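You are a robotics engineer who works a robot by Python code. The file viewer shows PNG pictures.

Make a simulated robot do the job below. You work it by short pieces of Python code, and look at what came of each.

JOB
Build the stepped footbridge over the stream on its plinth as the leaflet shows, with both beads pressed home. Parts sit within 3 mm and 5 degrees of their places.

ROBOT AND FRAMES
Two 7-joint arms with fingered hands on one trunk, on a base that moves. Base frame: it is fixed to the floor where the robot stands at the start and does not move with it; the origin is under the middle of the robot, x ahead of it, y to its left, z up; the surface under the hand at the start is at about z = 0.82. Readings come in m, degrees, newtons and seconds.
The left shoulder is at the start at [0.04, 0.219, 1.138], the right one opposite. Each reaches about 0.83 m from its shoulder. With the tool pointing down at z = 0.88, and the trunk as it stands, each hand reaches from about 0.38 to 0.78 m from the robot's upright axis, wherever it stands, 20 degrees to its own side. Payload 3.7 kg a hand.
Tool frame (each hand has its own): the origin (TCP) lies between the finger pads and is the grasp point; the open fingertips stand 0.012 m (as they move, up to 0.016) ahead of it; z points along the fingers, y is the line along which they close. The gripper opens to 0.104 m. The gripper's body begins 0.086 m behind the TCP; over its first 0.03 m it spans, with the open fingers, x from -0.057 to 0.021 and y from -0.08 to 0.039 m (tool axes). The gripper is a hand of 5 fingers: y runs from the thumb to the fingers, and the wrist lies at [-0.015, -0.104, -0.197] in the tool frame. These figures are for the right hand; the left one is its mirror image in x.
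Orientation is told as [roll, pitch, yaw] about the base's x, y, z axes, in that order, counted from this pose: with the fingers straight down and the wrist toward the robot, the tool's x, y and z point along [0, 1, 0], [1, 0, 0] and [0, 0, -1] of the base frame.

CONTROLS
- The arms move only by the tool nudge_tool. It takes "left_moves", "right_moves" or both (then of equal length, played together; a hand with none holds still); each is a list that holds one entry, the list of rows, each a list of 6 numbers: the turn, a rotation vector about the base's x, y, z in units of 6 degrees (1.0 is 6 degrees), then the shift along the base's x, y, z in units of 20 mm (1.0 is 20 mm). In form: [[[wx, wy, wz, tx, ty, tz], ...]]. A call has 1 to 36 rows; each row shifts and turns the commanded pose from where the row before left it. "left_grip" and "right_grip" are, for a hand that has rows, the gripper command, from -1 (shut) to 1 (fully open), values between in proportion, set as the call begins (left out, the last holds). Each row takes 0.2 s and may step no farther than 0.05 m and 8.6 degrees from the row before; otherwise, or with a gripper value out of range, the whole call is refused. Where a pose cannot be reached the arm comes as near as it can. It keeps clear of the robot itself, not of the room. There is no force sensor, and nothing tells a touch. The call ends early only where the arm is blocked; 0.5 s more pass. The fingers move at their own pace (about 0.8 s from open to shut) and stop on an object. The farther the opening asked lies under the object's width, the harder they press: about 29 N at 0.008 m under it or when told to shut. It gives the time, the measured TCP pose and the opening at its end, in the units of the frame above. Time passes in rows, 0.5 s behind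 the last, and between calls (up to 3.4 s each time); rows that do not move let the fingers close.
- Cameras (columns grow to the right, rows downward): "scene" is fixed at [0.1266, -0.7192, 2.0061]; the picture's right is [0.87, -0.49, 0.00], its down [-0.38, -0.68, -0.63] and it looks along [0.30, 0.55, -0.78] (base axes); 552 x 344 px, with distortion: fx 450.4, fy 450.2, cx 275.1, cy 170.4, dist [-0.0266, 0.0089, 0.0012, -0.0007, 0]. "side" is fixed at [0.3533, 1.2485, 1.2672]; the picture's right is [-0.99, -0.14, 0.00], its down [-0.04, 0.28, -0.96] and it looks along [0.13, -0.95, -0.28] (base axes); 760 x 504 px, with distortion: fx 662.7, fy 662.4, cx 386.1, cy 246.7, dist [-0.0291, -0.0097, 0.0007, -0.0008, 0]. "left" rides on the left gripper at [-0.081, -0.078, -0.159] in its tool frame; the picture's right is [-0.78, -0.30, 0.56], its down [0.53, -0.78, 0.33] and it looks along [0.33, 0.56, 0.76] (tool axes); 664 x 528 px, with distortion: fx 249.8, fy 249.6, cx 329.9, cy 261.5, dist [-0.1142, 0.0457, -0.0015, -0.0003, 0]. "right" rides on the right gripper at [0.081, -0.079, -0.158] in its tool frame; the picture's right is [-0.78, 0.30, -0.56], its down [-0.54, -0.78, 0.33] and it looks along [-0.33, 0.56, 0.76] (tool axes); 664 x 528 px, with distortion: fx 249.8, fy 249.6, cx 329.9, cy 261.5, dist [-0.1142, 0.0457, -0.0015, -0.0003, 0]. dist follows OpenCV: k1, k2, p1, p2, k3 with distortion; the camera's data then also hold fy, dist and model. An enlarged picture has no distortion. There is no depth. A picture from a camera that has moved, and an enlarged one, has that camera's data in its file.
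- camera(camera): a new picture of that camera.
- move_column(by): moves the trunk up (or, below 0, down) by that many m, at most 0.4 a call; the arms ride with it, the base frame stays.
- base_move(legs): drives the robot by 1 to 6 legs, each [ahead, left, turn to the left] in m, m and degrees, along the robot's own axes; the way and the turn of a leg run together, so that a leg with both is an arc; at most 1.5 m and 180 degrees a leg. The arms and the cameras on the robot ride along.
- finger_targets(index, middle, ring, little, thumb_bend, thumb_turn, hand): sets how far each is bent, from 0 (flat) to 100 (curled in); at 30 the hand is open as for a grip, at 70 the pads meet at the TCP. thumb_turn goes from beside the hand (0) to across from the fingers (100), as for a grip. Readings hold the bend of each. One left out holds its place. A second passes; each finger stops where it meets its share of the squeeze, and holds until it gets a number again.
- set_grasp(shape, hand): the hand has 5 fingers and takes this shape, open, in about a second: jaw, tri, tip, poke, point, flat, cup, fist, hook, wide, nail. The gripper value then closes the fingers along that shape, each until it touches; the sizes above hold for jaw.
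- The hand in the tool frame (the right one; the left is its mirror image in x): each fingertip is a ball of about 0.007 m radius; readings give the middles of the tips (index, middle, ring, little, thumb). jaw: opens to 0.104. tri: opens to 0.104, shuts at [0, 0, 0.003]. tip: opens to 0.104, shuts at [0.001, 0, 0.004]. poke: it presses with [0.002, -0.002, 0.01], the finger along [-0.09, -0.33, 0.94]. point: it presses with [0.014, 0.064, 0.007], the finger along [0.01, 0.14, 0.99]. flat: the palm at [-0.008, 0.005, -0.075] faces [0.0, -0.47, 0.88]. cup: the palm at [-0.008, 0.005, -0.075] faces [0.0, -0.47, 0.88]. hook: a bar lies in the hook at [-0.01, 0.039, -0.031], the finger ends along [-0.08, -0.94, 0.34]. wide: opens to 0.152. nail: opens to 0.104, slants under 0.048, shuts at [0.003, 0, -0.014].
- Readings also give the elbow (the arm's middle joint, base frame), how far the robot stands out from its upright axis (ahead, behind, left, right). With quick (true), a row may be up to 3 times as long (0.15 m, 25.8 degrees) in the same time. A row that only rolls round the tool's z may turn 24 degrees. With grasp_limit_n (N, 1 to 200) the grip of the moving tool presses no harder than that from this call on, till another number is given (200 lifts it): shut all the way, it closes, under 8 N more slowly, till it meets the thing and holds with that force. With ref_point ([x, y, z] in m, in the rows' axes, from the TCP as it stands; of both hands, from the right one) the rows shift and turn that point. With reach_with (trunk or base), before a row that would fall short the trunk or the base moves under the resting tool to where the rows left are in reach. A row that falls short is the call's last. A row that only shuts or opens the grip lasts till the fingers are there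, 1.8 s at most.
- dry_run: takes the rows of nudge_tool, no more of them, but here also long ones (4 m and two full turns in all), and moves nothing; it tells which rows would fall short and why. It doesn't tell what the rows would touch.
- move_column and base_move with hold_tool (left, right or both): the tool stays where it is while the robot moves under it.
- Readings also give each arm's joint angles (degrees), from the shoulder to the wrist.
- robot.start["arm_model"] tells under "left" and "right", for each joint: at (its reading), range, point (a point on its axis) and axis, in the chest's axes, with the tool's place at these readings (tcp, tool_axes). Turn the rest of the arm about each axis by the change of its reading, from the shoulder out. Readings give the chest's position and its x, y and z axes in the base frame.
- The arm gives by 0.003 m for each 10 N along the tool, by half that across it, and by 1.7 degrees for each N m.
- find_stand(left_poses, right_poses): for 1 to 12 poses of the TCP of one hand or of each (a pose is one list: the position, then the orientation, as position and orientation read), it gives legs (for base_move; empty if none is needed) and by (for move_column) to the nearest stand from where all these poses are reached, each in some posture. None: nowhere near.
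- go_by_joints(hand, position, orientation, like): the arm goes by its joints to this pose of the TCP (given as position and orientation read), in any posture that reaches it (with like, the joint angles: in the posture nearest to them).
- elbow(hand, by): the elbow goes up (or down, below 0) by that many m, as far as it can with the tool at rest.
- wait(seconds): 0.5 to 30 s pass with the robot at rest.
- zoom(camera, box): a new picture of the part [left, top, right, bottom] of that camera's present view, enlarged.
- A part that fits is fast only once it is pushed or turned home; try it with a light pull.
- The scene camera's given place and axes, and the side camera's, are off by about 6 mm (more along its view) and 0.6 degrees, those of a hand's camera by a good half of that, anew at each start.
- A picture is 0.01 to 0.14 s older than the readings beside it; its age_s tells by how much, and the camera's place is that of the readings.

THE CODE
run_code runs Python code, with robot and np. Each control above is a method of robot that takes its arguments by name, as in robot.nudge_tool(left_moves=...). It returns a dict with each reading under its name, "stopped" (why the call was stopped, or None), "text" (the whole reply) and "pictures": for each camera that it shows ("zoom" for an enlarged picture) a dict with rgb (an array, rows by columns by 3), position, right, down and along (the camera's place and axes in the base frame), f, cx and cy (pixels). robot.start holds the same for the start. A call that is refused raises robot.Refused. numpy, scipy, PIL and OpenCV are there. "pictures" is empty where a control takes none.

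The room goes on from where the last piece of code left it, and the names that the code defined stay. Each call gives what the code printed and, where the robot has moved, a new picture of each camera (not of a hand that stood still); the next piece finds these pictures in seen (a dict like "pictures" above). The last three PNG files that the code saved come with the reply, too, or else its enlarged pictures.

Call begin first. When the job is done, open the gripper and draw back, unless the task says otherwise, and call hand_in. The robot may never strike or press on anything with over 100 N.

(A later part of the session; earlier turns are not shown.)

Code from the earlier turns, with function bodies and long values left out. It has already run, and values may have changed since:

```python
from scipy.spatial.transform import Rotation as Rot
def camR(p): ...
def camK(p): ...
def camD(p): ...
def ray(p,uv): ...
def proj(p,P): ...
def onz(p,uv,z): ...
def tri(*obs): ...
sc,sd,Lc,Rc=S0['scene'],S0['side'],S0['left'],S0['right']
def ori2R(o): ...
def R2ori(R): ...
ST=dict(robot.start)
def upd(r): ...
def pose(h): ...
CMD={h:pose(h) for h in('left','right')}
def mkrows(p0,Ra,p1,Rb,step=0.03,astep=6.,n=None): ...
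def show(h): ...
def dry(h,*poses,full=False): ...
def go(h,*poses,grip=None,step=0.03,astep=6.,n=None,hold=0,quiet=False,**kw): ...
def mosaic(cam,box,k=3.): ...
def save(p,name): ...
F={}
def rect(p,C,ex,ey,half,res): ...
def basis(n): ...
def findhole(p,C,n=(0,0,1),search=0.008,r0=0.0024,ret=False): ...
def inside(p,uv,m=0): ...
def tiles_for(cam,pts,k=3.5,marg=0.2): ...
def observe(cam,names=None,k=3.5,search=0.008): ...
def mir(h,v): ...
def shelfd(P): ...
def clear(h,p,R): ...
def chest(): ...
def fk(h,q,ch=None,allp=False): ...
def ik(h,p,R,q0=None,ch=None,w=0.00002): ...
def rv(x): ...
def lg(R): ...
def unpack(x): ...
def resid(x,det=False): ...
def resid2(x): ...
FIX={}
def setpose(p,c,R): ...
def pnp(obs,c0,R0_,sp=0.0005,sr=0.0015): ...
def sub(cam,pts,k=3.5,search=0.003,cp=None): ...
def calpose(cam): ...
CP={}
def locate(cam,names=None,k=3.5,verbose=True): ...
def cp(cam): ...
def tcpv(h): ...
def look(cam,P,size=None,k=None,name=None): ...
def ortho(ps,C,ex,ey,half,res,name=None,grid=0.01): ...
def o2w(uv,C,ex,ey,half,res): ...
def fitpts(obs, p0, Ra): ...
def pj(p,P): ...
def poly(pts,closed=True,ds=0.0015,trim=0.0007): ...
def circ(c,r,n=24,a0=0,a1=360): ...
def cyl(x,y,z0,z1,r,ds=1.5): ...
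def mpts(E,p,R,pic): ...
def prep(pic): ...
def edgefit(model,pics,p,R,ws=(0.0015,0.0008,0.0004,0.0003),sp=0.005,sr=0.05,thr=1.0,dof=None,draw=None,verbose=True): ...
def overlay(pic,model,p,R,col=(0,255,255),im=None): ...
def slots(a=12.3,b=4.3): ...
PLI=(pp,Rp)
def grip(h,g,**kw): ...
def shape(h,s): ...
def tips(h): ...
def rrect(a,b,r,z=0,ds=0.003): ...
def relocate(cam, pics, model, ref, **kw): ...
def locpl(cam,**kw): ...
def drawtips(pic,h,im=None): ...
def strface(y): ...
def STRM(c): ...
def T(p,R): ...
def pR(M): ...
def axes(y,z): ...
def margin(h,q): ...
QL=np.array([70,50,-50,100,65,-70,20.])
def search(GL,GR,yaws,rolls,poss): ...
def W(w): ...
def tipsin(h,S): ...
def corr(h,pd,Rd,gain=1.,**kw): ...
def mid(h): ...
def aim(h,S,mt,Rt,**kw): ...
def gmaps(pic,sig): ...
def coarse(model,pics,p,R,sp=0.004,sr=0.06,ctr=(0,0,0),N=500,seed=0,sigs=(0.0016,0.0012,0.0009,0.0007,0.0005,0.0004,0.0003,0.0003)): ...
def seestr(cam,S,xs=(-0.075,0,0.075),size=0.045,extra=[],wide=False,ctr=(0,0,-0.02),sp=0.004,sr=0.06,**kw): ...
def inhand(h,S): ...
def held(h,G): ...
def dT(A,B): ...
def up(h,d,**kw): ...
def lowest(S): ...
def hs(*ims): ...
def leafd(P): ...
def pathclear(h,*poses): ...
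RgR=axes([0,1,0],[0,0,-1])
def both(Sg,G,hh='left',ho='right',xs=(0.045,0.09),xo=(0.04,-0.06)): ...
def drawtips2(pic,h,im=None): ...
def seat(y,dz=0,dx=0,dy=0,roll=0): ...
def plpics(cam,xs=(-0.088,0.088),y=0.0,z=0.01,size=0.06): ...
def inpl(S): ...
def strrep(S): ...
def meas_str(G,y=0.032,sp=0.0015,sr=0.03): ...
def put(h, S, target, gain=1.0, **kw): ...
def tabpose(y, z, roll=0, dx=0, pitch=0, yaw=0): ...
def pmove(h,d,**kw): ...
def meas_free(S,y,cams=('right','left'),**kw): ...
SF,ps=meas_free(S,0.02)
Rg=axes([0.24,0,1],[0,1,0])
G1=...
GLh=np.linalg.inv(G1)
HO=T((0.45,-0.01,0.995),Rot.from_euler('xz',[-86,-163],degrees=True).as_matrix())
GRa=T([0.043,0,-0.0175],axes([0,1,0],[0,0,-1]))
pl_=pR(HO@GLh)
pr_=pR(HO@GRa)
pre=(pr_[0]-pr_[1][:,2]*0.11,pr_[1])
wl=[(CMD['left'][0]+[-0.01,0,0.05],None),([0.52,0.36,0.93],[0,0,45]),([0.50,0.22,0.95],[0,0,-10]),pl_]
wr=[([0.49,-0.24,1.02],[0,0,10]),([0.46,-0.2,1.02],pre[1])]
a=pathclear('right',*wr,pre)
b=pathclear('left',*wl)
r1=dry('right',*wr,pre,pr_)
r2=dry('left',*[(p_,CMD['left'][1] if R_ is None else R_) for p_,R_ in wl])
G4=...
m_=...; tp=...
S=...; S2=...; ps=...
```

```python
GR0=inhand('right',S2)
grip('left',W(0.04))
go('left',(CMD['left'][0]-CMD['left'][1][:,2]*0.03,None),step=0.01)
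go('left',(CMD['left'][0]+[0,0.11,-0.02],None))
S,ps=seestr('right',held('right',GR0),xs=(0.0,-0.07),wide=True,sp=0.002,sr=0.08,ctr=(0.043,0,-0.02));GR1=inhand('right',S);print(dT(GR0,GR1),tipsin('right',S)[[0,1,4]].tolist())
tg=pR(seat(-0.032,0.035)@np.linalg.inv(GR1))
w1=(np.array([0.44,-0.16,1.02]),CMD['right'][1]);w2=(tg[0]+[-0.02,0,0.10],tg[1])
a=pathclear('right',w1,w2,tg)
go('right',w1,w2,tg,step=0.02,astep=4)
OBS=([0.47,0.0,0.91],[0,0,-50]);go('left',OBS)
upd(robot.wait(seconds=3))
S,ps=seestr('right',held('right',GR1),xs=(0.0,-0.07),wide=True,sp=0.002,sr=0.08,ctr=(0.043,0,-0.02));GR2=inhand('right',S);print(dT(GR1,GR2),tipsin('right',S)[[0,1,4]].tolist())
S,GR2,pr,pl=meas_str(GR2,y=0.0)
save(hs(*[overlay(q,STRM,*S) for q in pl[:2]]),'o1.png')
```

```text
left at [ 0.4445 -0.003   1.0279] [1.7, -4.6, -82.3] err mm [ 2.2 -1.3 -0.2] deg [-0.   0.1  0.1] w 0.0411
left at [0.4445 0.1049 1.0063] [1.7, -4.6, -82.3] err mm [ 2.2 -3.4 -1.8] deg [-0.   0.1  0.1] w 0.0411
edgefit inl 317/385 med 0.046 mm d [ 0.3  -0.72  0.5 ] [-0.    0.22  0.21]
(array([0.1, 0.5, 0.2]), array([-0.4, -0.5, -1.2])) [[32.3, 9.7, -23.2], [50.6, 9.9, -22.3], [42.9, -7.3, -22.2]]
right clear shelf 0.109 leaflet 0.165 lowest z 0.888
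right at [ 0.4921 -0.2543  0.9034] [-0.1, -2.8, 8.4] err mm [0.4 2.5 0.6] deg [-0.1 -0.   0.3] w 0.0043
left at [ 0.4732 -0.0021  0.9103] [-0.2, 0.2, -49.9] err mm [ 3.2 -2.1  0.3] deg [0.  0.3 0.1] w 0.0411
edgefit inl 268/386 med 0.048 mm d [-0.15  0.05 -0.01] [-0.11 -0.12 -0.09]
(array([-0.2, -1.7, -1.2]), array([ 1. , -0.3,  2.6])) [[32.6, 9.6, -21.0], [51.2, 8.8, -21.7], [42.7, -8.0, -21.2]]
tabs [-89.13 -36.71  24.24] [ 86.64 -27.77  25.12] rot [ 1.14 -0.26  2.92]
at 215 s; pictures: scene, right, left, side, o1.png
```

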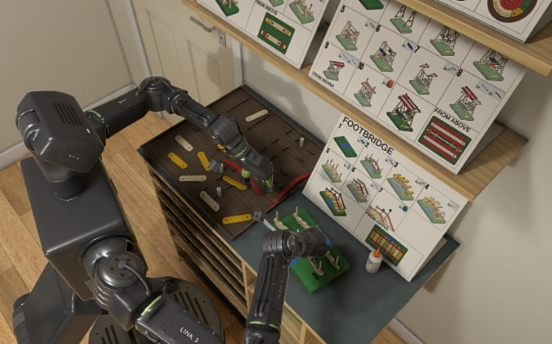

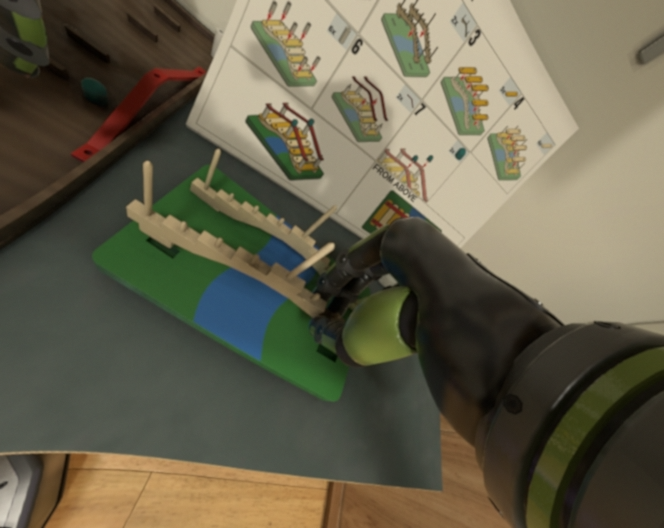

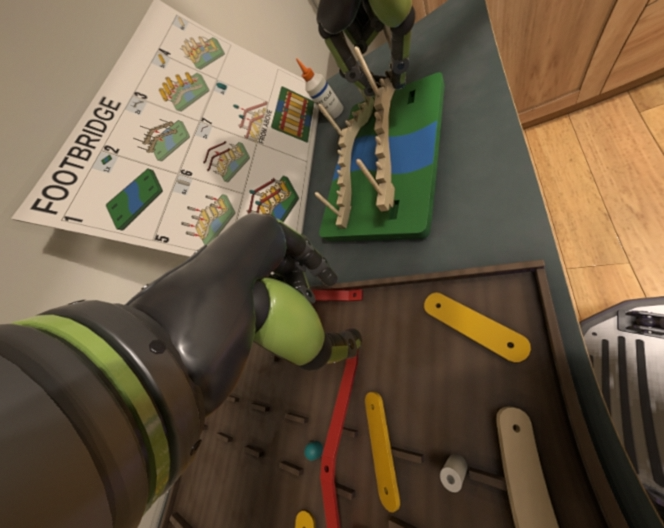

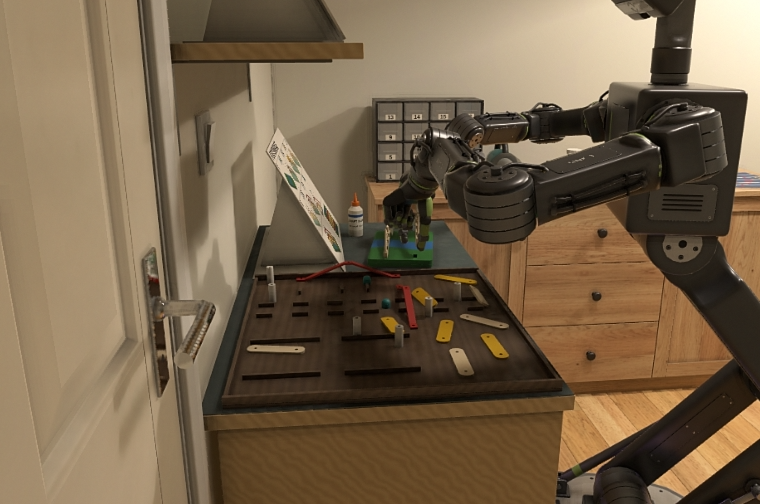

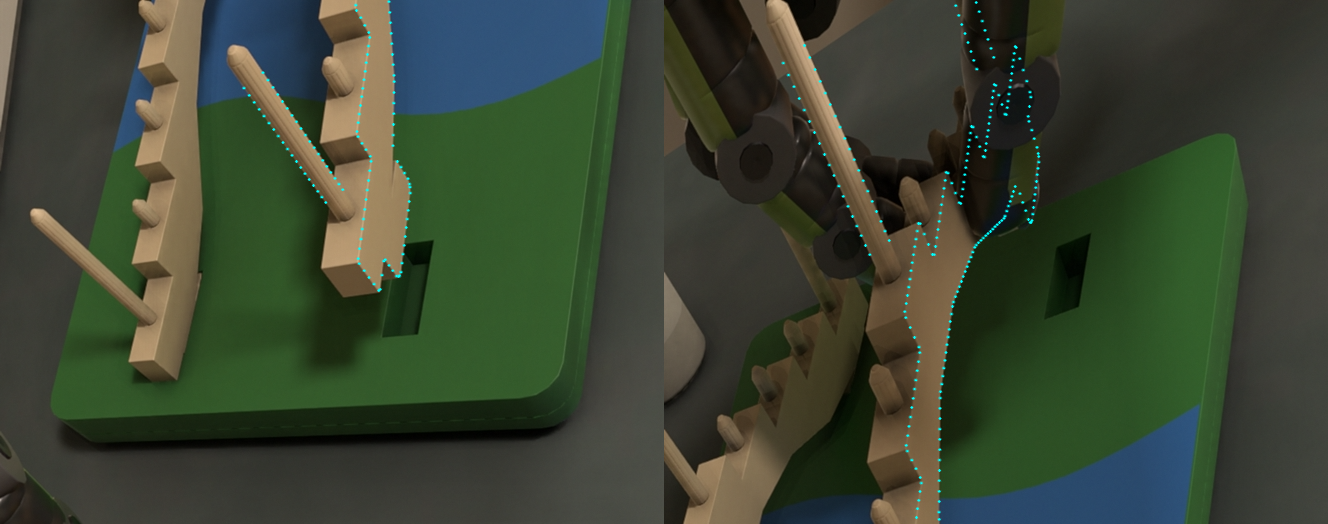

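```python
G_=GR2
for tgt in [tabpose(-30,8,5),tabpose(-30.2,3,5)]:
    put('right',S,tgt,step=0.005,astep=1.2)
    S,G2_,pr,pl=meas_str(G_,y=0.0);print(dT(G_,G2_));G_=G2_
D=inpl(S)
if abs(np.degrees(lg(D[:3,:3]))[2])<0.5:
    put('right',S,tabpose(-30.4,-1.2,5),step=0.003,astep=1.0)
    S,G2_,pr,pl=meas_str(G_,y=0.0);print(dT(G_,G2_))
    pmove('right',[0,-2.2,-0.6],n=3)
    S,G2_,pr,pl=meas_str(G_,y=0.0);print(dT(G_,G2_))
save(hs(*[overlay(q,STRM,*S) for q in pl[:2]]),'o1.png')
```

```text
right at [ 0.4901 -0.2571  0.886 ] [0.1, -6.7, 5.6] err mm [0.6 1.4 0.1] deg [-0.1 -0.   0.4] w 0.0043
tabs [-86.85 -30.12   6.23] [ 89.15 -28.78   6.15] rot [4.81 0.04 0.43]
(array([ 0. ,  0.3, -0.7]), array([0.1, 0. , 0.2]))
right at [ 0.4884 -0.2557  0.8822] [0.2, -6.8, 5.1] err mm [ 0.2  1.7 -0.5] deg [0.  0.1 0.4] w 0.0043
tabs [-88.33 -30.3    3.84] [ 87.67 -31.2    4.29] rot [ 5.1  -0.16 -0.29]
(array([-0. , -0.4,  0.5]), array([ 0. , -0.2, -0.2]))
right at [ 0.4884 -0.2573  0.8774] [0.2, -6.8, 5.1] err mm [-0.5  0.5  0. ] deg [-0.1 -0.   0.1] w 0.0043
tabs [-87.57 -30.71  -0.28] [ 88.42 -31.68  -1.07] rot [ 5.15  0.24 -0.33]
(array([0.1, 0. , 0.4]), array([ 0. ,  0.5, -0. ]))
right at [ 0.486  -0.2571  0.8768] [0.0, -6.8, 5.3] err mm [-0.7  0.8  0. ] deg [-0.3 -0.1  0.3] w 0.0043
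tabs [-87.53 -31.99  -1.29] [ 88.47 -32.22  -1.22] rot [ 5.45 -0.03 -0.07]
(array([ 0.1, -0.3,  0.2]), array([0.3, 0.2, 0.2]))
at 218 s; pictures: scene, right, side, o1.png
```

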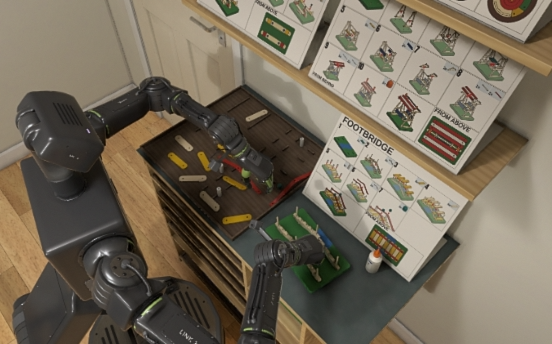

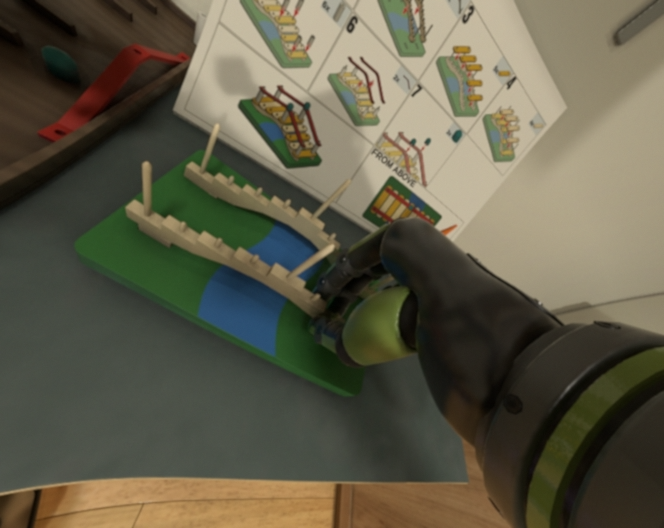

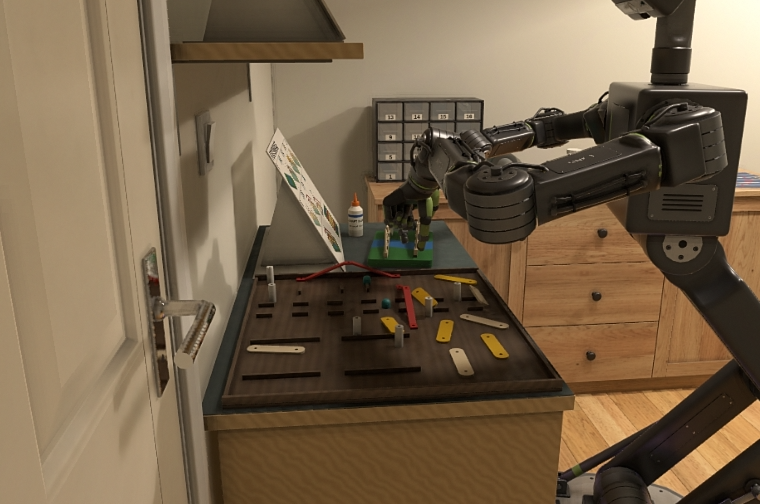

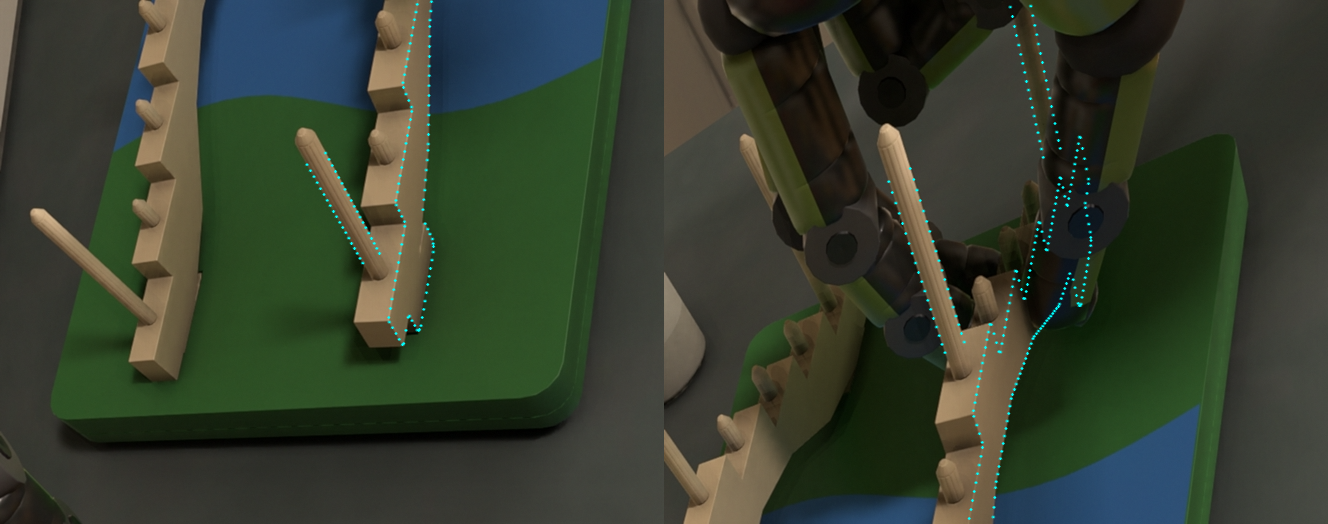

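```python
put('right',S,tabpose(-32,-4,1),step=0.002,astep=1.0)
S,G2_,pr,pl=meas_str(G_,y=0.0);print(dT(G_,G2_))
if inpl(S)[2,3]<0.0534-0.0025:
    put('right',S,tabpose(-32,-10.2,0),step=0.002,astep=1.0)
    S,G2_,pr,pl=meas_str(G_,y=0.0);print(dT(G_,G2_))
if inpl(S)[2,3]<0.0446:
    grip('right',W(0.024)); up('right',0.09,step=0.015)
    SN,ps=meas_free(S,0.0);SF,ps=meas_free(SF,0.0)
save(hs(*[overlay(q,STRM,*SN,im=overlay(q,STRM,*SF)) for q in ps[3:5]]),'o1.png')
```

```text
right at [ 0.4909 -0.2557  0.8749] [0.3, -2.2, 5.2] err mm [1.4 1.6 0.9] deg [-0.1  0.1  0.1] w 0.0039
tabs [-88.4 -32.3  -3.9] [ 87.6  -32.37  -3.27] rot [-0.25 -0.2  -0.02]
(array([-0.3,  0.8,  0.1]), array([-0.9,  0. ,  0.3]))
right at [ 0.4903 -0.2568  0.868 ] [0.4, -2.8, 5.3] err mm [0.5 1.  0.8] deg [-0.2 -0.2  0.2] w 0.0036
tabs [-88.52 -31.63  -9.66] [ 87.48 -31.76  -9.33] rot [-0.69 -0.11 -0.04]
(array([-0.3,  1.7,  0. ]), array([-2.1,  0. ,  0.2]))
right at [ 0.4911 -0.2557  0.9555] [0.5, -2.9, 5.1] err mm [ 1.3  2.1 -1.7] deg [-0.1 -0.3  0. ] w 0.026
edgefit inl 950/1236 med 0.061 mm d [-0.01  0.04 -0.07] [-0.03 -0.09 -0.02]
tabs [-88.29 -31.39  -9.72] [ 87.71 -32.06  -9.37] rot [ 0.14 -0.11 -0.22]
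edgefit inl 756/1083 med 0.072 mm d [-0.01  0.02 -0.05] [-0.   -0.08 -0.03]
tabs [-88.23  31.9   -9.55] [87.77 31.98 -9.22] rot [ 0.25 -0.11  0.02]
at 224 s; pictures: scene, right, side, o1.png
```

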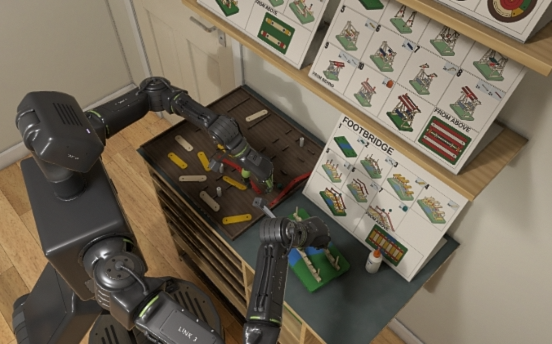

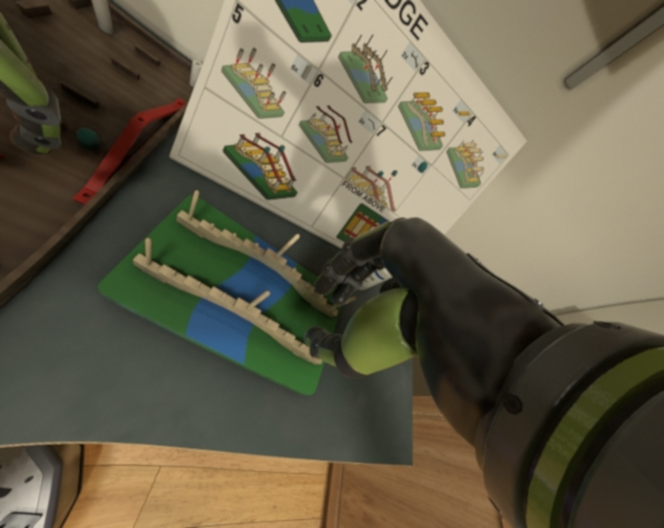

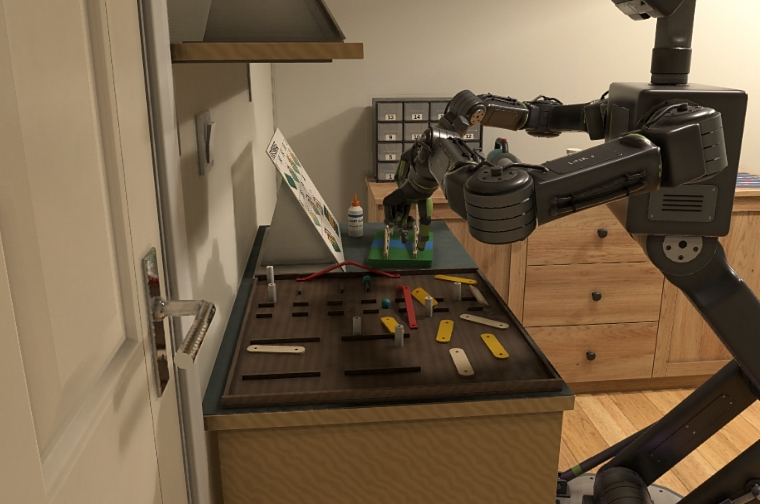

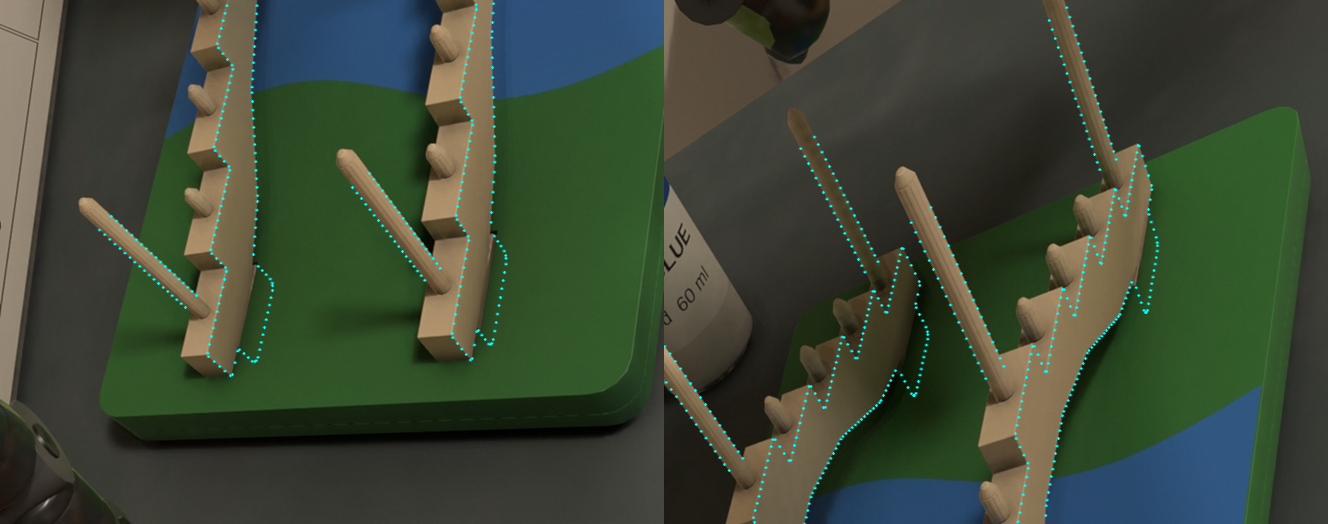

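```python
sdc=setpose(sd,*FIX['side'])
print('dresser foot',onz(sdc,(600,389),0),onz(sdc,(740,385),0))
def tframe(k,n=(0,0,1)):
    a,b=F[k+'a'],F[k+'b'];x=(b-a)/np.linalg.norm(b-a);z=np.array(n,float);z-=x*(x@z);z/=np.linalg.norm(z)
    return (a+b)/2,np.c_[x,np.cross(z,x),z]
locate('left')
Y1=tframe('Y1');t=look('left',Y1[0],0.05)
ortho(t,Y1[0],Y1[1][:,0],-Y1[1][:,1],(0.05,0.02),0.0001,'o1.png',grid=0.005)
ch=chest();ch2=(ch[0]+[0.03,-0.15,0],ch[1])
def P2w(x,y,z): return PLI[0]+PLI[1]@np.array([x,y,z])/1000
for nm,p_,o_ in [('Y1',(0.387,-0.02,0.84),(0,0,-109)),('Y2',(0.44,0.10,0.84),(0,0,27)),('Y3',(0.48,0.237,0.84),(0,0,21)),('Y5',(0.314,0.286,0.84),(0,0,17)),('C1',(0.34,0.077,0.84),(0,0,14)),('C1l',(0.34,0.077,0.84),(0,0,-76)),('C3',(0.363,0.348,0.84),(0,0,14)),('C3l',(0.363,0.348,0.84),(0,0,-76)),('C4l',(0.65,0.345,0.84),(0,0,4)),('C4',(0.65,0.345,0.84),(0,0,-86)),('S6',(0.752,0.042,0.86),(0,0,0)),('S5',(0.717,0.142,0.86),(0,0,5)),('t9',P2w(96,0,30),(0,0,-86)),('t9hi',P2w(96,0,80),(0,0,-86)),('t1',P2w(-96,0,30),(0,0,-86)),('t8l',P2w(72,0,30),(0,0,4)),('sl',P2w(96,32,100),(0,0,-45)),('rail',P2w(0,32,100),(0,0,4))]:
    print(nm,ik('left',np.array(p_),o_,QL,ch2),ik('left',np.array(p_),o_,QL,ch)[1])
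```

```text
dresser foot [-0.156  -1.1751  0.    ] [-0.719 -1.28   0.   ]
locate left 6 shift [ 0.85 -1.26 -0.54] maxres 0.35
Y1 (array([ 47.6,  48. , -55.2, 111. ,  95.8, -79. , -57.1]), 0.0) 0.0
Y2 (array([ 40.1,  56.2, -56.1, 131.4,  26.8, -98.3,  86.3]), 0.0) 0.0
Y3 (array([ 44.7,  77.8, -59.7, 116.7,  41.1, -64.4,  69.1]), 0.0) 0.0
Y5 (array([  69.3,  113.2, -101.1,  136.1,   34.6,  -41.4,   67.5]), 0.0) 31.4
C1 (array([   7.4,   37.1,  -22. ,  141. ,   16.1, -109.2,   52.1]), 40.5) 0.0
C1l (array([ 44.5,  81.7, -64.2, 128.7,  96.2, -47.7, -39.7]), 0.0) 0.0
C3 (array([ 61.9, 107.6, -90.3, 119.1,  53.1, -32.2,  48.8]), 0.0) 0.0
C3l (array([ 52. ,  91. , -72.2,  81.5, 133.1, -71.9, -99.3]), 0.0) 0.0
C4l (array([ 59.3,  52. , -50.4,  53.4,  67.8, -53.2,  -1.4]), 0.0) 0.0
C4 (array([  77.1,   35.3,  -42.3,    7.6,   81.4,  -87.2, -117. ]), 65.0) 37.7
S6 (array([ 72.7,  17.1, -62.3,  42.4,  48. , -57.7,  24.7]), 0.0) 16.6
S5 (array([ 67.5,  32.8, -59.1,  57.8,  48.4, -60.9,  27.4]), 0.0) 0.0
t9 (array([ 67. ,  -3. , -64.5,  63.6,  74.8, -68.6, -29.7]), 0.0) 46.8
t9hi (array([ 71.7,  -3.1, -62.6,  65.2,  76.7, -72.8, -26.7]), 0.0) 44.2
t1 (array([ 60.3,  27.7, -58.7,  89.9,  83.9, -73.9, -35. ]), 0.0) 0.0
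t8l (array([ 65.6,  -7.9, -74.5,  79.8,  24.9, -97.3,  78.5]), 0.0) 58.1
sl (array([ 75.4,  -2. , -68.5,  73.7,  53.6, -72.3,  25.2]), 0.0) 42.0
rail (array([  72.6,    3.5,  -68.7,   89.6,   33.9, -101.3,   73.5]), 0.0) 13.8
at 224 s; pictures: o1.png
```

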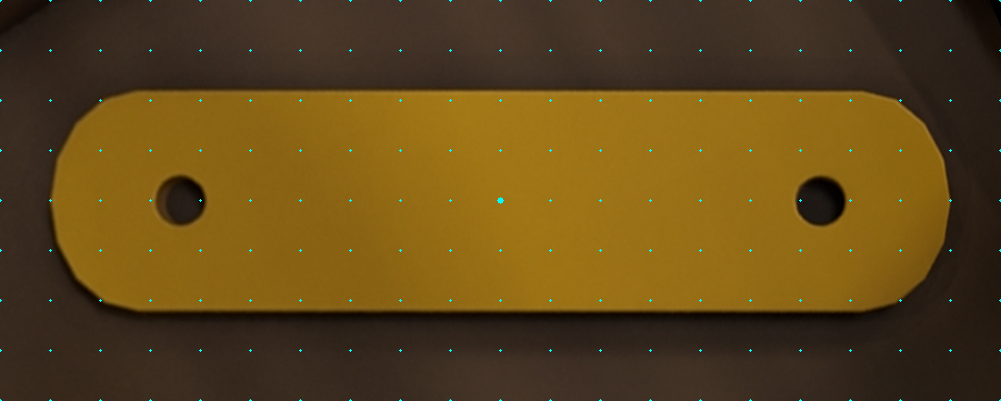

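```python
go('left',([0.42,0.20,0.97],[0,0,-70]))
go('right',([0.44,-0.27,0.99],[0,0,30]))
b0=np.array(ST['chest position'])
r=upd(robot.base_move(legs=[[0.028,-0.15,0]]));print(r['text'])
for h in CMD: CMD[h]=pose(h)
locate('left')
```

```text
left at [0.4206 0.1983 0.9682] [0.1, 0.2, -69.9] err mm [ 0.6 -1.7 -1.8] deg [ 0.2 -0.   0.1] w 0.0411
right at [ 0.4417 -0.269   0.9895] [-0.1, -0.3, 30.0] err mm [ 1.7  1.  -0.5] deg [ 0.1 -0.3 -0. ] w 0.026
time: 229.7
left_position: [0.449, 0.0476, 0.9681]
left_orientation: [0.0, 0.3, -69.9]
left_gripper_width: 0.0411
left_shape: tip
left_bend: [54.0, 93.0, 95.0, 96.0, 54.0, 100.0]
left_fingertips: [[0.0007, 0.0272, 0.0037], [0.0086, -0.0047, -0.0475], [0.025, -0.0071, -0.056], [0.0367, -0.0096, -0.0615], [-0.0007, -0.0279, 0.0027]]
left_joint angles: [74.3, 64.7, -65.5, 113.5, 102.3, -68.0, -24.1]
left_elbow: [0.2142, 0.3469, 1.1088]
right_position: [0.4708, -0.4212, 0.9876]
right_orientation: [0.0, -0.3, 30.0]
right_gripper_width: 0.026
right_shape: tri
right_bend: [61.0, 60.0, 95.0, 96.0, 60.0, 100.0]
right_fingertips: [[0.0081, 0.0195, 0.0036], [-0.0084, 0.02, 0.0045], [-0.0249, -0.007, -0.0557], [-0.0365, -0.0077, -0.0626], [0.0005, -0.0203, 0.0034]]
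right_joint angles: [76.6, 75.0, -65.0, 120.1, 83.4, -66.1, 15.5]
right_elbow: [0.1696, -0.6706, 1.1242]
trunk travel left (down, up): [-0.376, 0.095]
robot x, y, heading: [0.0232, -0.1509, 0.1]
stands out: [0.5, 0.359, 0.57, 0.593]
chest position: [0.0302, -0.1522, 1.1386]
chest axes: [[1.0, 0.0001, -0.0016], [-0.0001, 1.0, 0.0012], [0.0016, -0.0012, 1.0]]
locate left 15 shift [ 2.31 -0.08 -0.63] maxres 1.48
at 230 s; pictures: scene, right, left, side, 728_zoom.png, 729_zoom.png, 730_zoom.png
```

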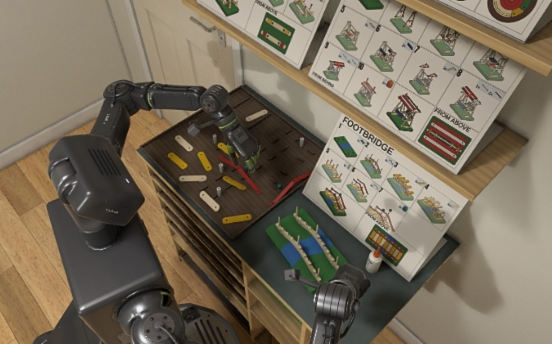

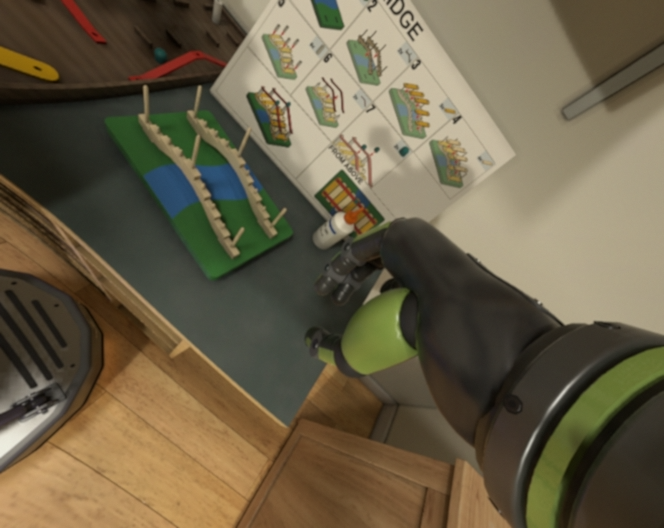

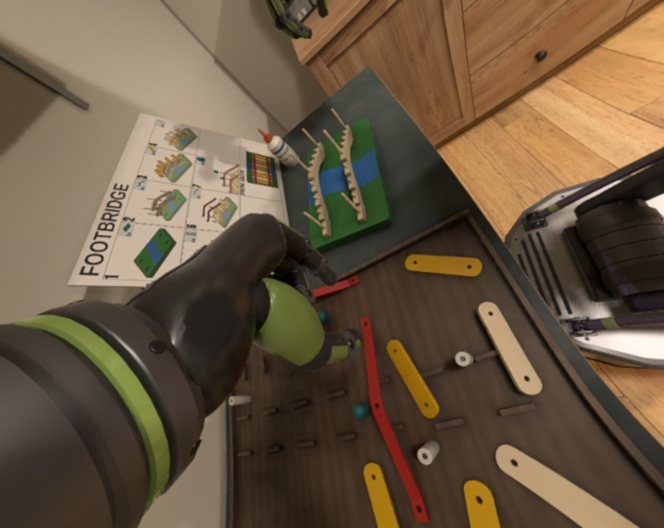

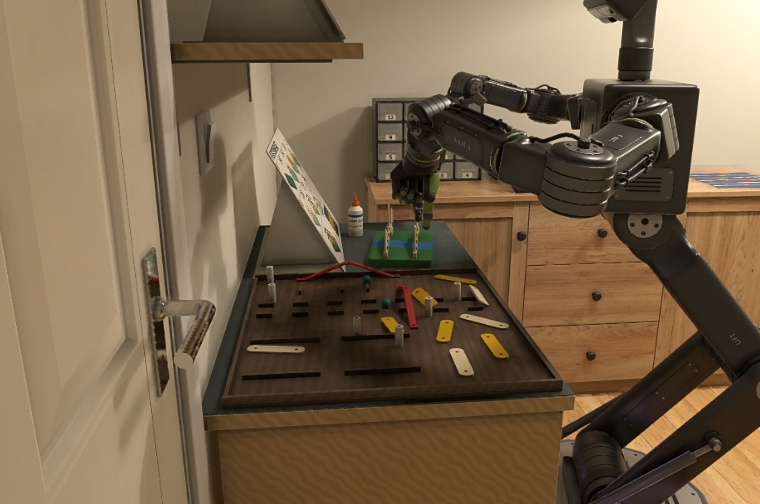

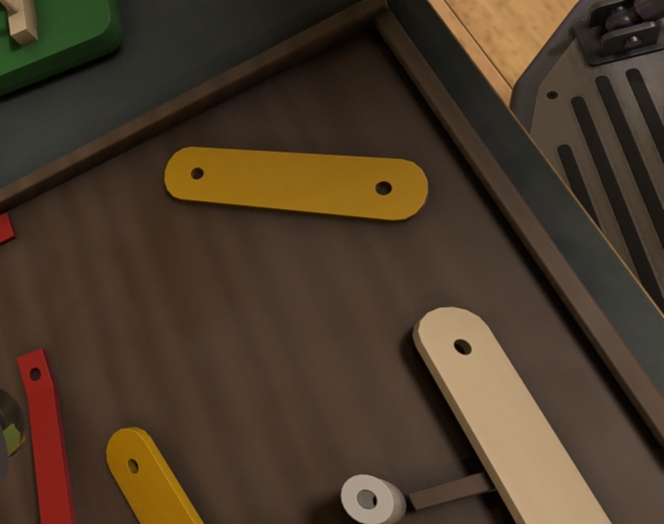

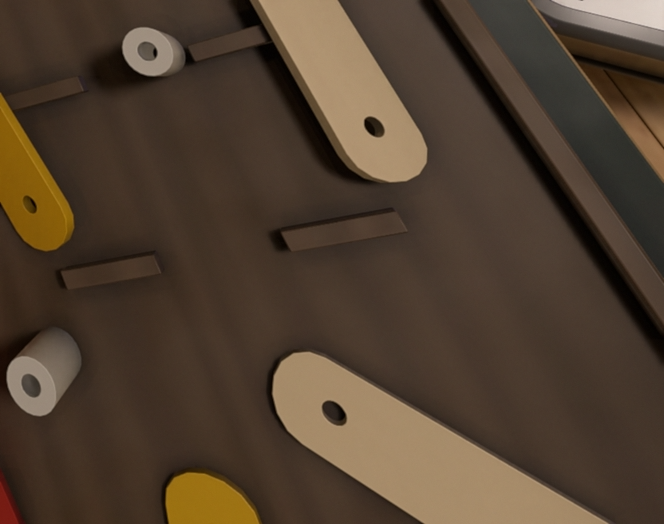

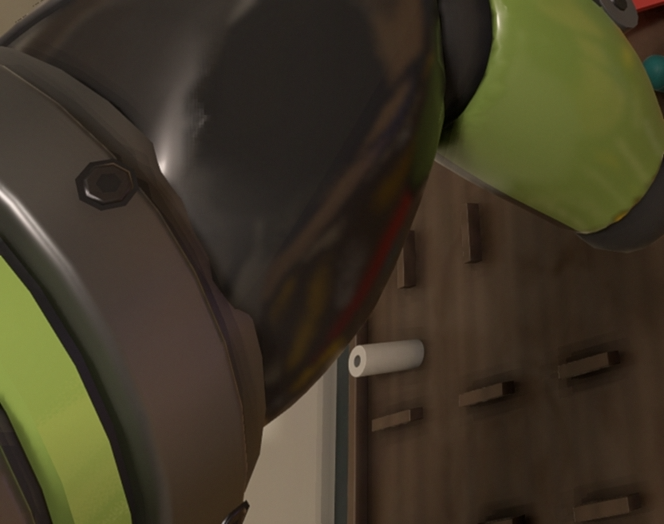

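```python
q_=[(36.2,11),(39.7,10.1),(42.4,7.8),(44.3,4.2),(45,0)]
q_=q_+[(x,-y) for x,y in q_[-2::-1]];TOUT=q_+[(-x,-y) for x,y in q_]
TRM=np.vstack([poly([(x,y,0) for x,y in TOUT],True,0.0015,0.0005),circ((32,0,0),2.5,24),circ((-32,0,0),2.5,24)])
def trm(c):
    # top outline, plus the bottom edge of the sides that face the camera
    E=poly([(x,y,-4) for x,y in TOUT],True,0.0015,0.0005);n=np.c_[-E[:,4],E[:,3],0*E[:,0]];n*=np.sign((n[:,:2]*E[:,:2]).sum(1))[:,None]
    v=c-E[:,:3];v/=np.linalg.norm(v,axis=1,keepdims=True);return np.vstack([TRM,E[(n*v).sum(1)>0.2]])
def seetr(cam,S,wide=True,sp=0.0015,sr=0.02,extra=[],size=0.05,**kw):
    ps=[look(cam,S[0],size)]+extra
    if wide: S=coarse(trm,ps,*S,sp=sp,sr=sr,N=300,sigs=(0.0012,0.0009,0.0007,0.0005,0.0004,0.0003))
    return edgefit(trm,ps,*S,ws=(0.0008,0.0004,0.0003),**kw),ps
def flip(S): return S[0],S[1]@np.diag([-1,-1,1.])
def orient(S,yaw):
    # choose the tread frame whose y is nearest to the wanted tool y
    return S if S[1][:,1]@[np.cos(np.radians(yaw)),np.sin(np.radians(yaw)),0]>0 else flip(S)
RD=axes([0,1,0],[0,0,-1])
shape('left','tri');grip('left',W(0.032));print(tips('left')[[0,1,4]])
S=orient(Y1,-109)
Rd=S[1]@RD;go('left',(S[0]+[0,0,0.06],Rd));CP.clear()
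aim('left',S,[0,0,22],RD)
S,ps=seetr('left',S);print(tipsin('left',S)[[0,1,4]].tolist())
aim('left',S,[0,0,3.5],RD,step=0.006)
S,ps=seetr('left',S);print(tipsin('left',S)[[0,1,4]].tolist())
save(hs(drawtips(ps[0],'left',overlay(ps[0],trm,*S)),look('side',S[0],k=6.5)),'o1.png')
```

```text
[[-0.0081  0.023   0.0039]
 [ 0.0092  0.0229  0.004 ]
 [ 0.0002 -0.0235  0.0035]]
left at [ 0.3881 -0.0202  0.8907] [-0.2, 0.2, -109.1] err mm [0.7 0.3 0. ] deg [ 0.2  0.1 -0. ] w 0.0313
left at [ 0.3874 -0.0218  0.8566] [0.0, -0.4, -109.0] err mm [ 1.2 -0.9  0.3] deg [-0.2  0.1  0. ] w 0.0313
edgefit inl 166/232 med 0.037 mm d [ 0.15 -0.63 -1.  ] [-0.41 -0.9   0.34]
[[7.6, 24.6, 23.2], [-9.7, 24.6, 22.8], [-1.0, -21.8, 23.9]]
left at [ 0.3878 -0.0187  0.8388] [1.2, -0.5, -108.6] err mm [2.  0.9 2.4] deg [ 0.1 -0.4  0.1] w 0.032
edgefit inl 168/232 med 0.040 mm d [ 0.06 -0.12 -0.18] [ 0.17 -0.    0.09]
[[7.9, 21.0, 5.4], [-9.4, 20.8, 5.5], [-0.1, -25.5, 6.4]]
at 237 s; pictures: scene, left, side, o1.png
```

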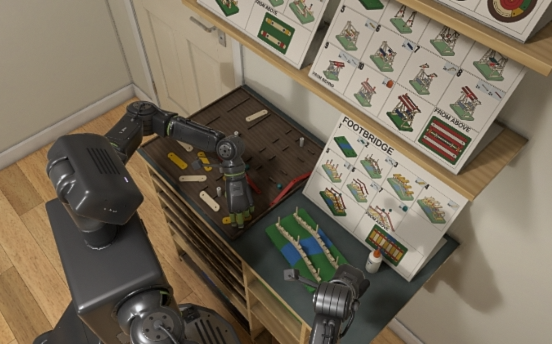

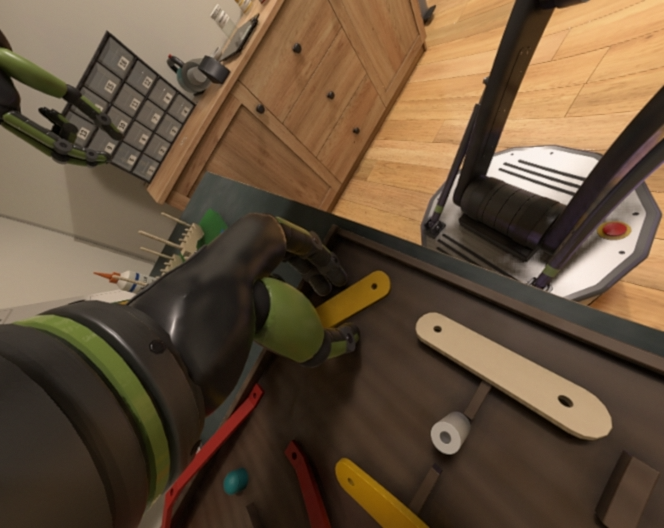

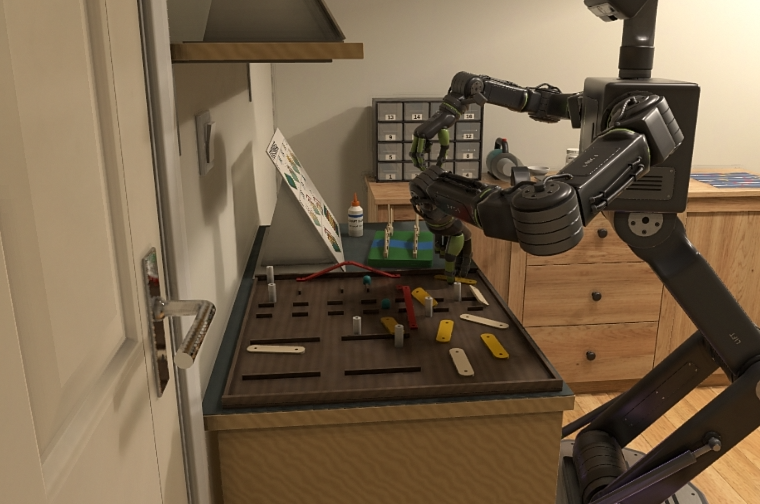

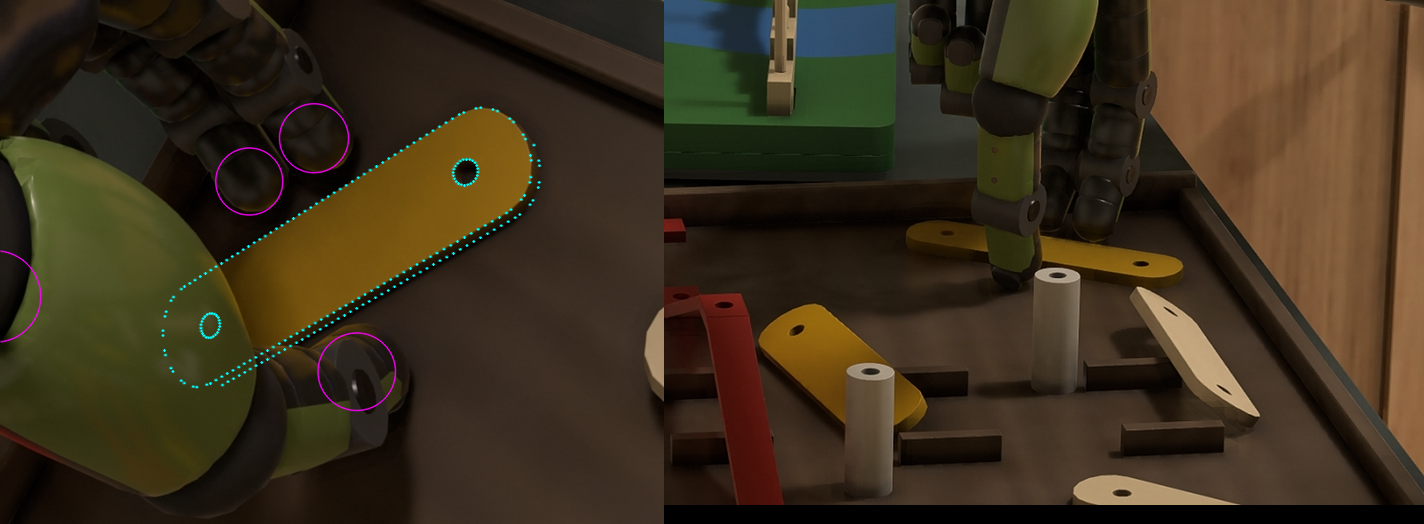

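```python
locate('left');S=orient(Y1,-109);print(tipsin('left',S)[[0,1,4]].tolist(),tips('left')[[0,1,4]])
aim('left',S,[0,0,3.0],RD,step=0.006)
locate('left');print(tipsin('left',S)[[0,1,4]].tolist(),tips('left')[[0,1,4]])
a=look('side',S[0],k=6.5)
grip('left',-1,grasp_limit_n=5);print(ST['left_gripper_width'])
locate('left',[n for n in F if n[:2]!='Y1']);S,ps=seetr('left',S,extra=[look('side',S[0],k=6.5)]);print(tipsin('left',S)[[0,1,4]].tolist(),S[0])
save(hs(drawtips(ps[0],'left',overlay(ps[0],trm,*S)),ps[1]),'o1.png')
```

```text
locate left 7 shift [ 0.75 -0.69 -0.64] maxres 0.46
[[7.1, 21.8, 3.7], [-10.2, 21.5, 4.0], [-0.8, -24.8, 3.8]] [[-0.0081  0.023   0.0039]
 [ 0.0092  0.0229  0.004 ]
 [ 0.0002 -0.0235  0.0035]]
left at [ 0.3851 -0.0192  0.8374] [-0.1, 0.1, -109.1] err mm [0.8 1.6 1.8] deg [ 0.2 -0.3  0.2] w 0.0335
locate left 7 shift [ 2.67 -0.88  0.03] maxres 0.47
[[8.9, 23.5, 3.2], [-9.5, 22.9, 3.1], [-0.6, -24.6, 3.6]] [[-0.0092  0.0235  0.0039]
 [ 0.0092  0.0229  0.004 ]
 [ 0.0003 -0.0246  0.0034]]
0.0214
locate left 6 shift [ 0.8  -1.79 -0.68] maxres 0.3
edgefit inl 249/468 med 0.083 mm d [0.09 0.41 0.22] [-0.38 -0.44  1.27]
[[10.2, 22.0, 2.8], [-7.5, 21.3, 2.7], [-2.3, -15.6, 3.6]] [ 0.3892 -0.0131  0.8309]
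at 239 s; pictures: scene, left, side, o1.png
```

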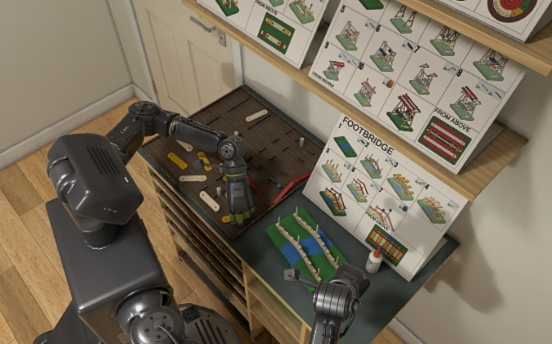

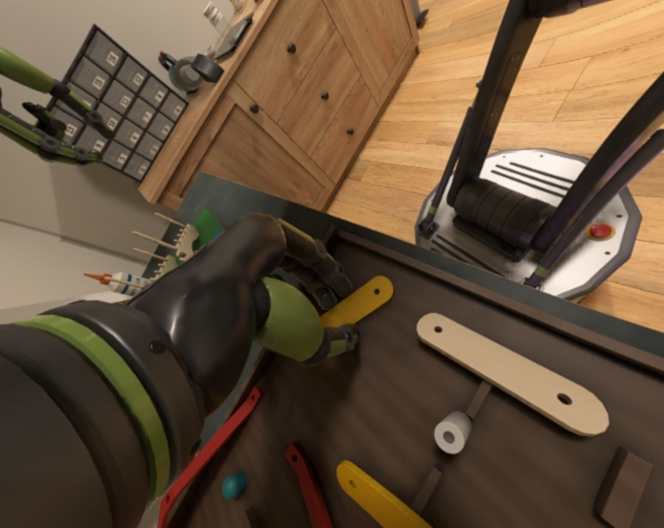

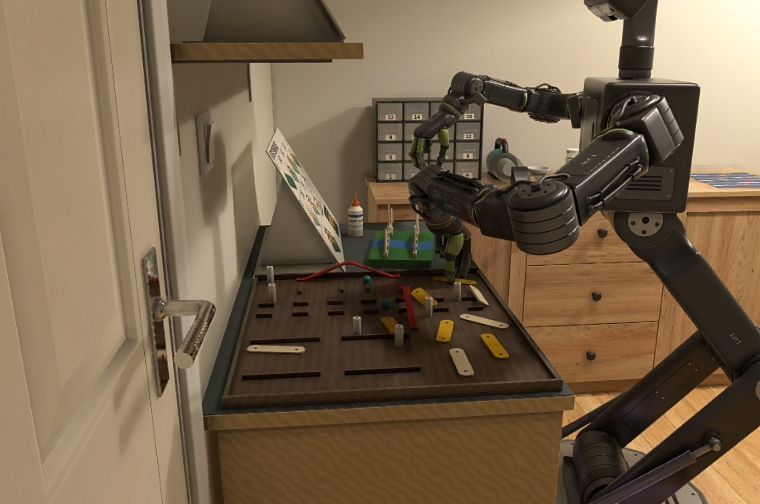

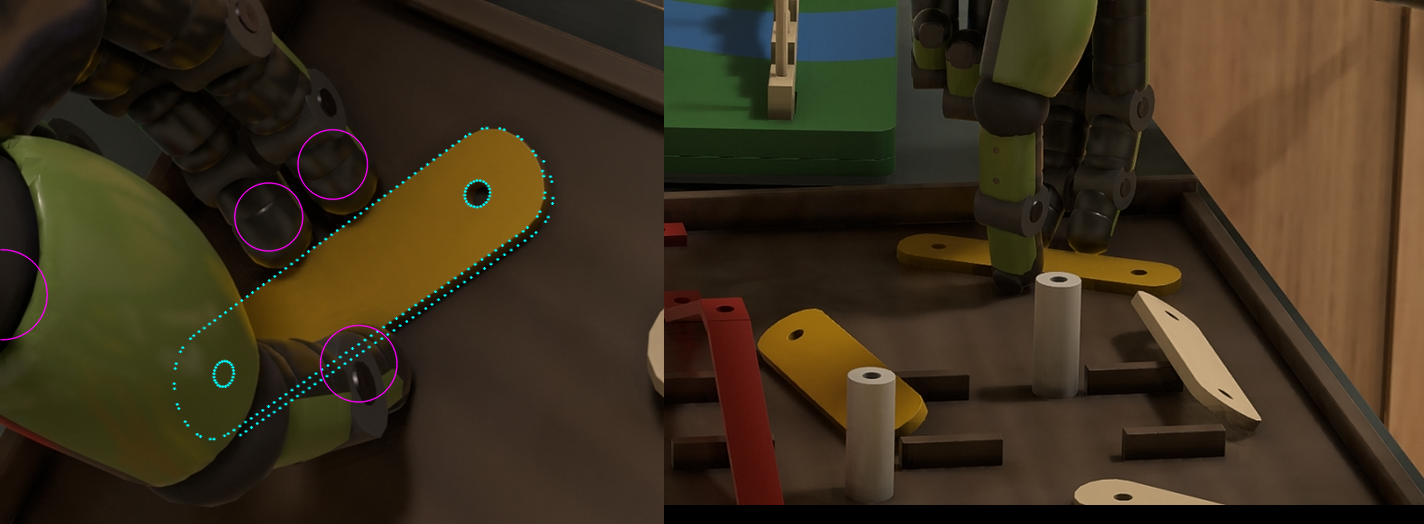

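```python
upd(robot.wait(seconds=1));print(ST['left_gripper_width'],tips('left')[[0,1,4]])
for k in('Y1a','Y1b'): F.pop(k,None)
locate('left');S,ps=seetr('left',S,extra=[look('side',S[0],k=6.5)]);print(tipsin('left',S)[[0,1,4]].tolist(),S[0]);G0=inhand('left',S)
up('left',0.016,step=0.008)
locate('left');S,ps=seetr('left',held('left',G0),extra=[look('side',S[0],k=6.5)],sp=0.002,sr=0.08);print(ST['left_gripper_width'],tipsin('left',S)[[0,1,4]].tolist(),S[0],dT(G0,inhand('left',S)))
save(hs(drawtips(ps[0],'left',overlay(ps[0],trm,*S)),overlay(ps[1],trm,*S)),'o1.png')
```

```text
0.0102 [[-0.008   0.0059  0.0025]
 [ 0.0087  0.0047  0.0032]
 [ 0.0011 -0.0177  0.0027]]
locate left 6 shift [ 0.91 -1.37 -0.19] maxres 0.31
edgefit inl 247/468 med 0.077 mm d [0.03 0.06 0.02] [-0.24 -0.1   0.37]
[[8.3, 13.9, 5.3], [-8.4, 14.3, 4.7], [-3.0, -8.7, 5.1]] [ 0.3895 -0.0118  0.8309]
left at [ 0.3841 -0.0181  0.8496] [-0.2, 0.0, -109.2] err mm [-0.2  2.7 -2. ] deg [ 0.1 -0.2  0.1] w 0.0068
locate left 6 shift [ 1.17 -1.13 -0.66] maxres 0.32
edgefit inl 193/470 med 0.105 mm d [ 0.04 -0.13  0.04] [ 0.09 -0.05 -0.27]
0.0068 [[10.0, 15.3, 5.4], [-6.5, 19.6, 3.1], [-2.8, -5.8, 5.1]] [ 0.388  -0.0088  0.8414] (array([-0.4, -2.5,  0. ]), array([-0.6,  3.4,  4.5]))
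at 240 s; pictures: scene, left, side, o1.png
```

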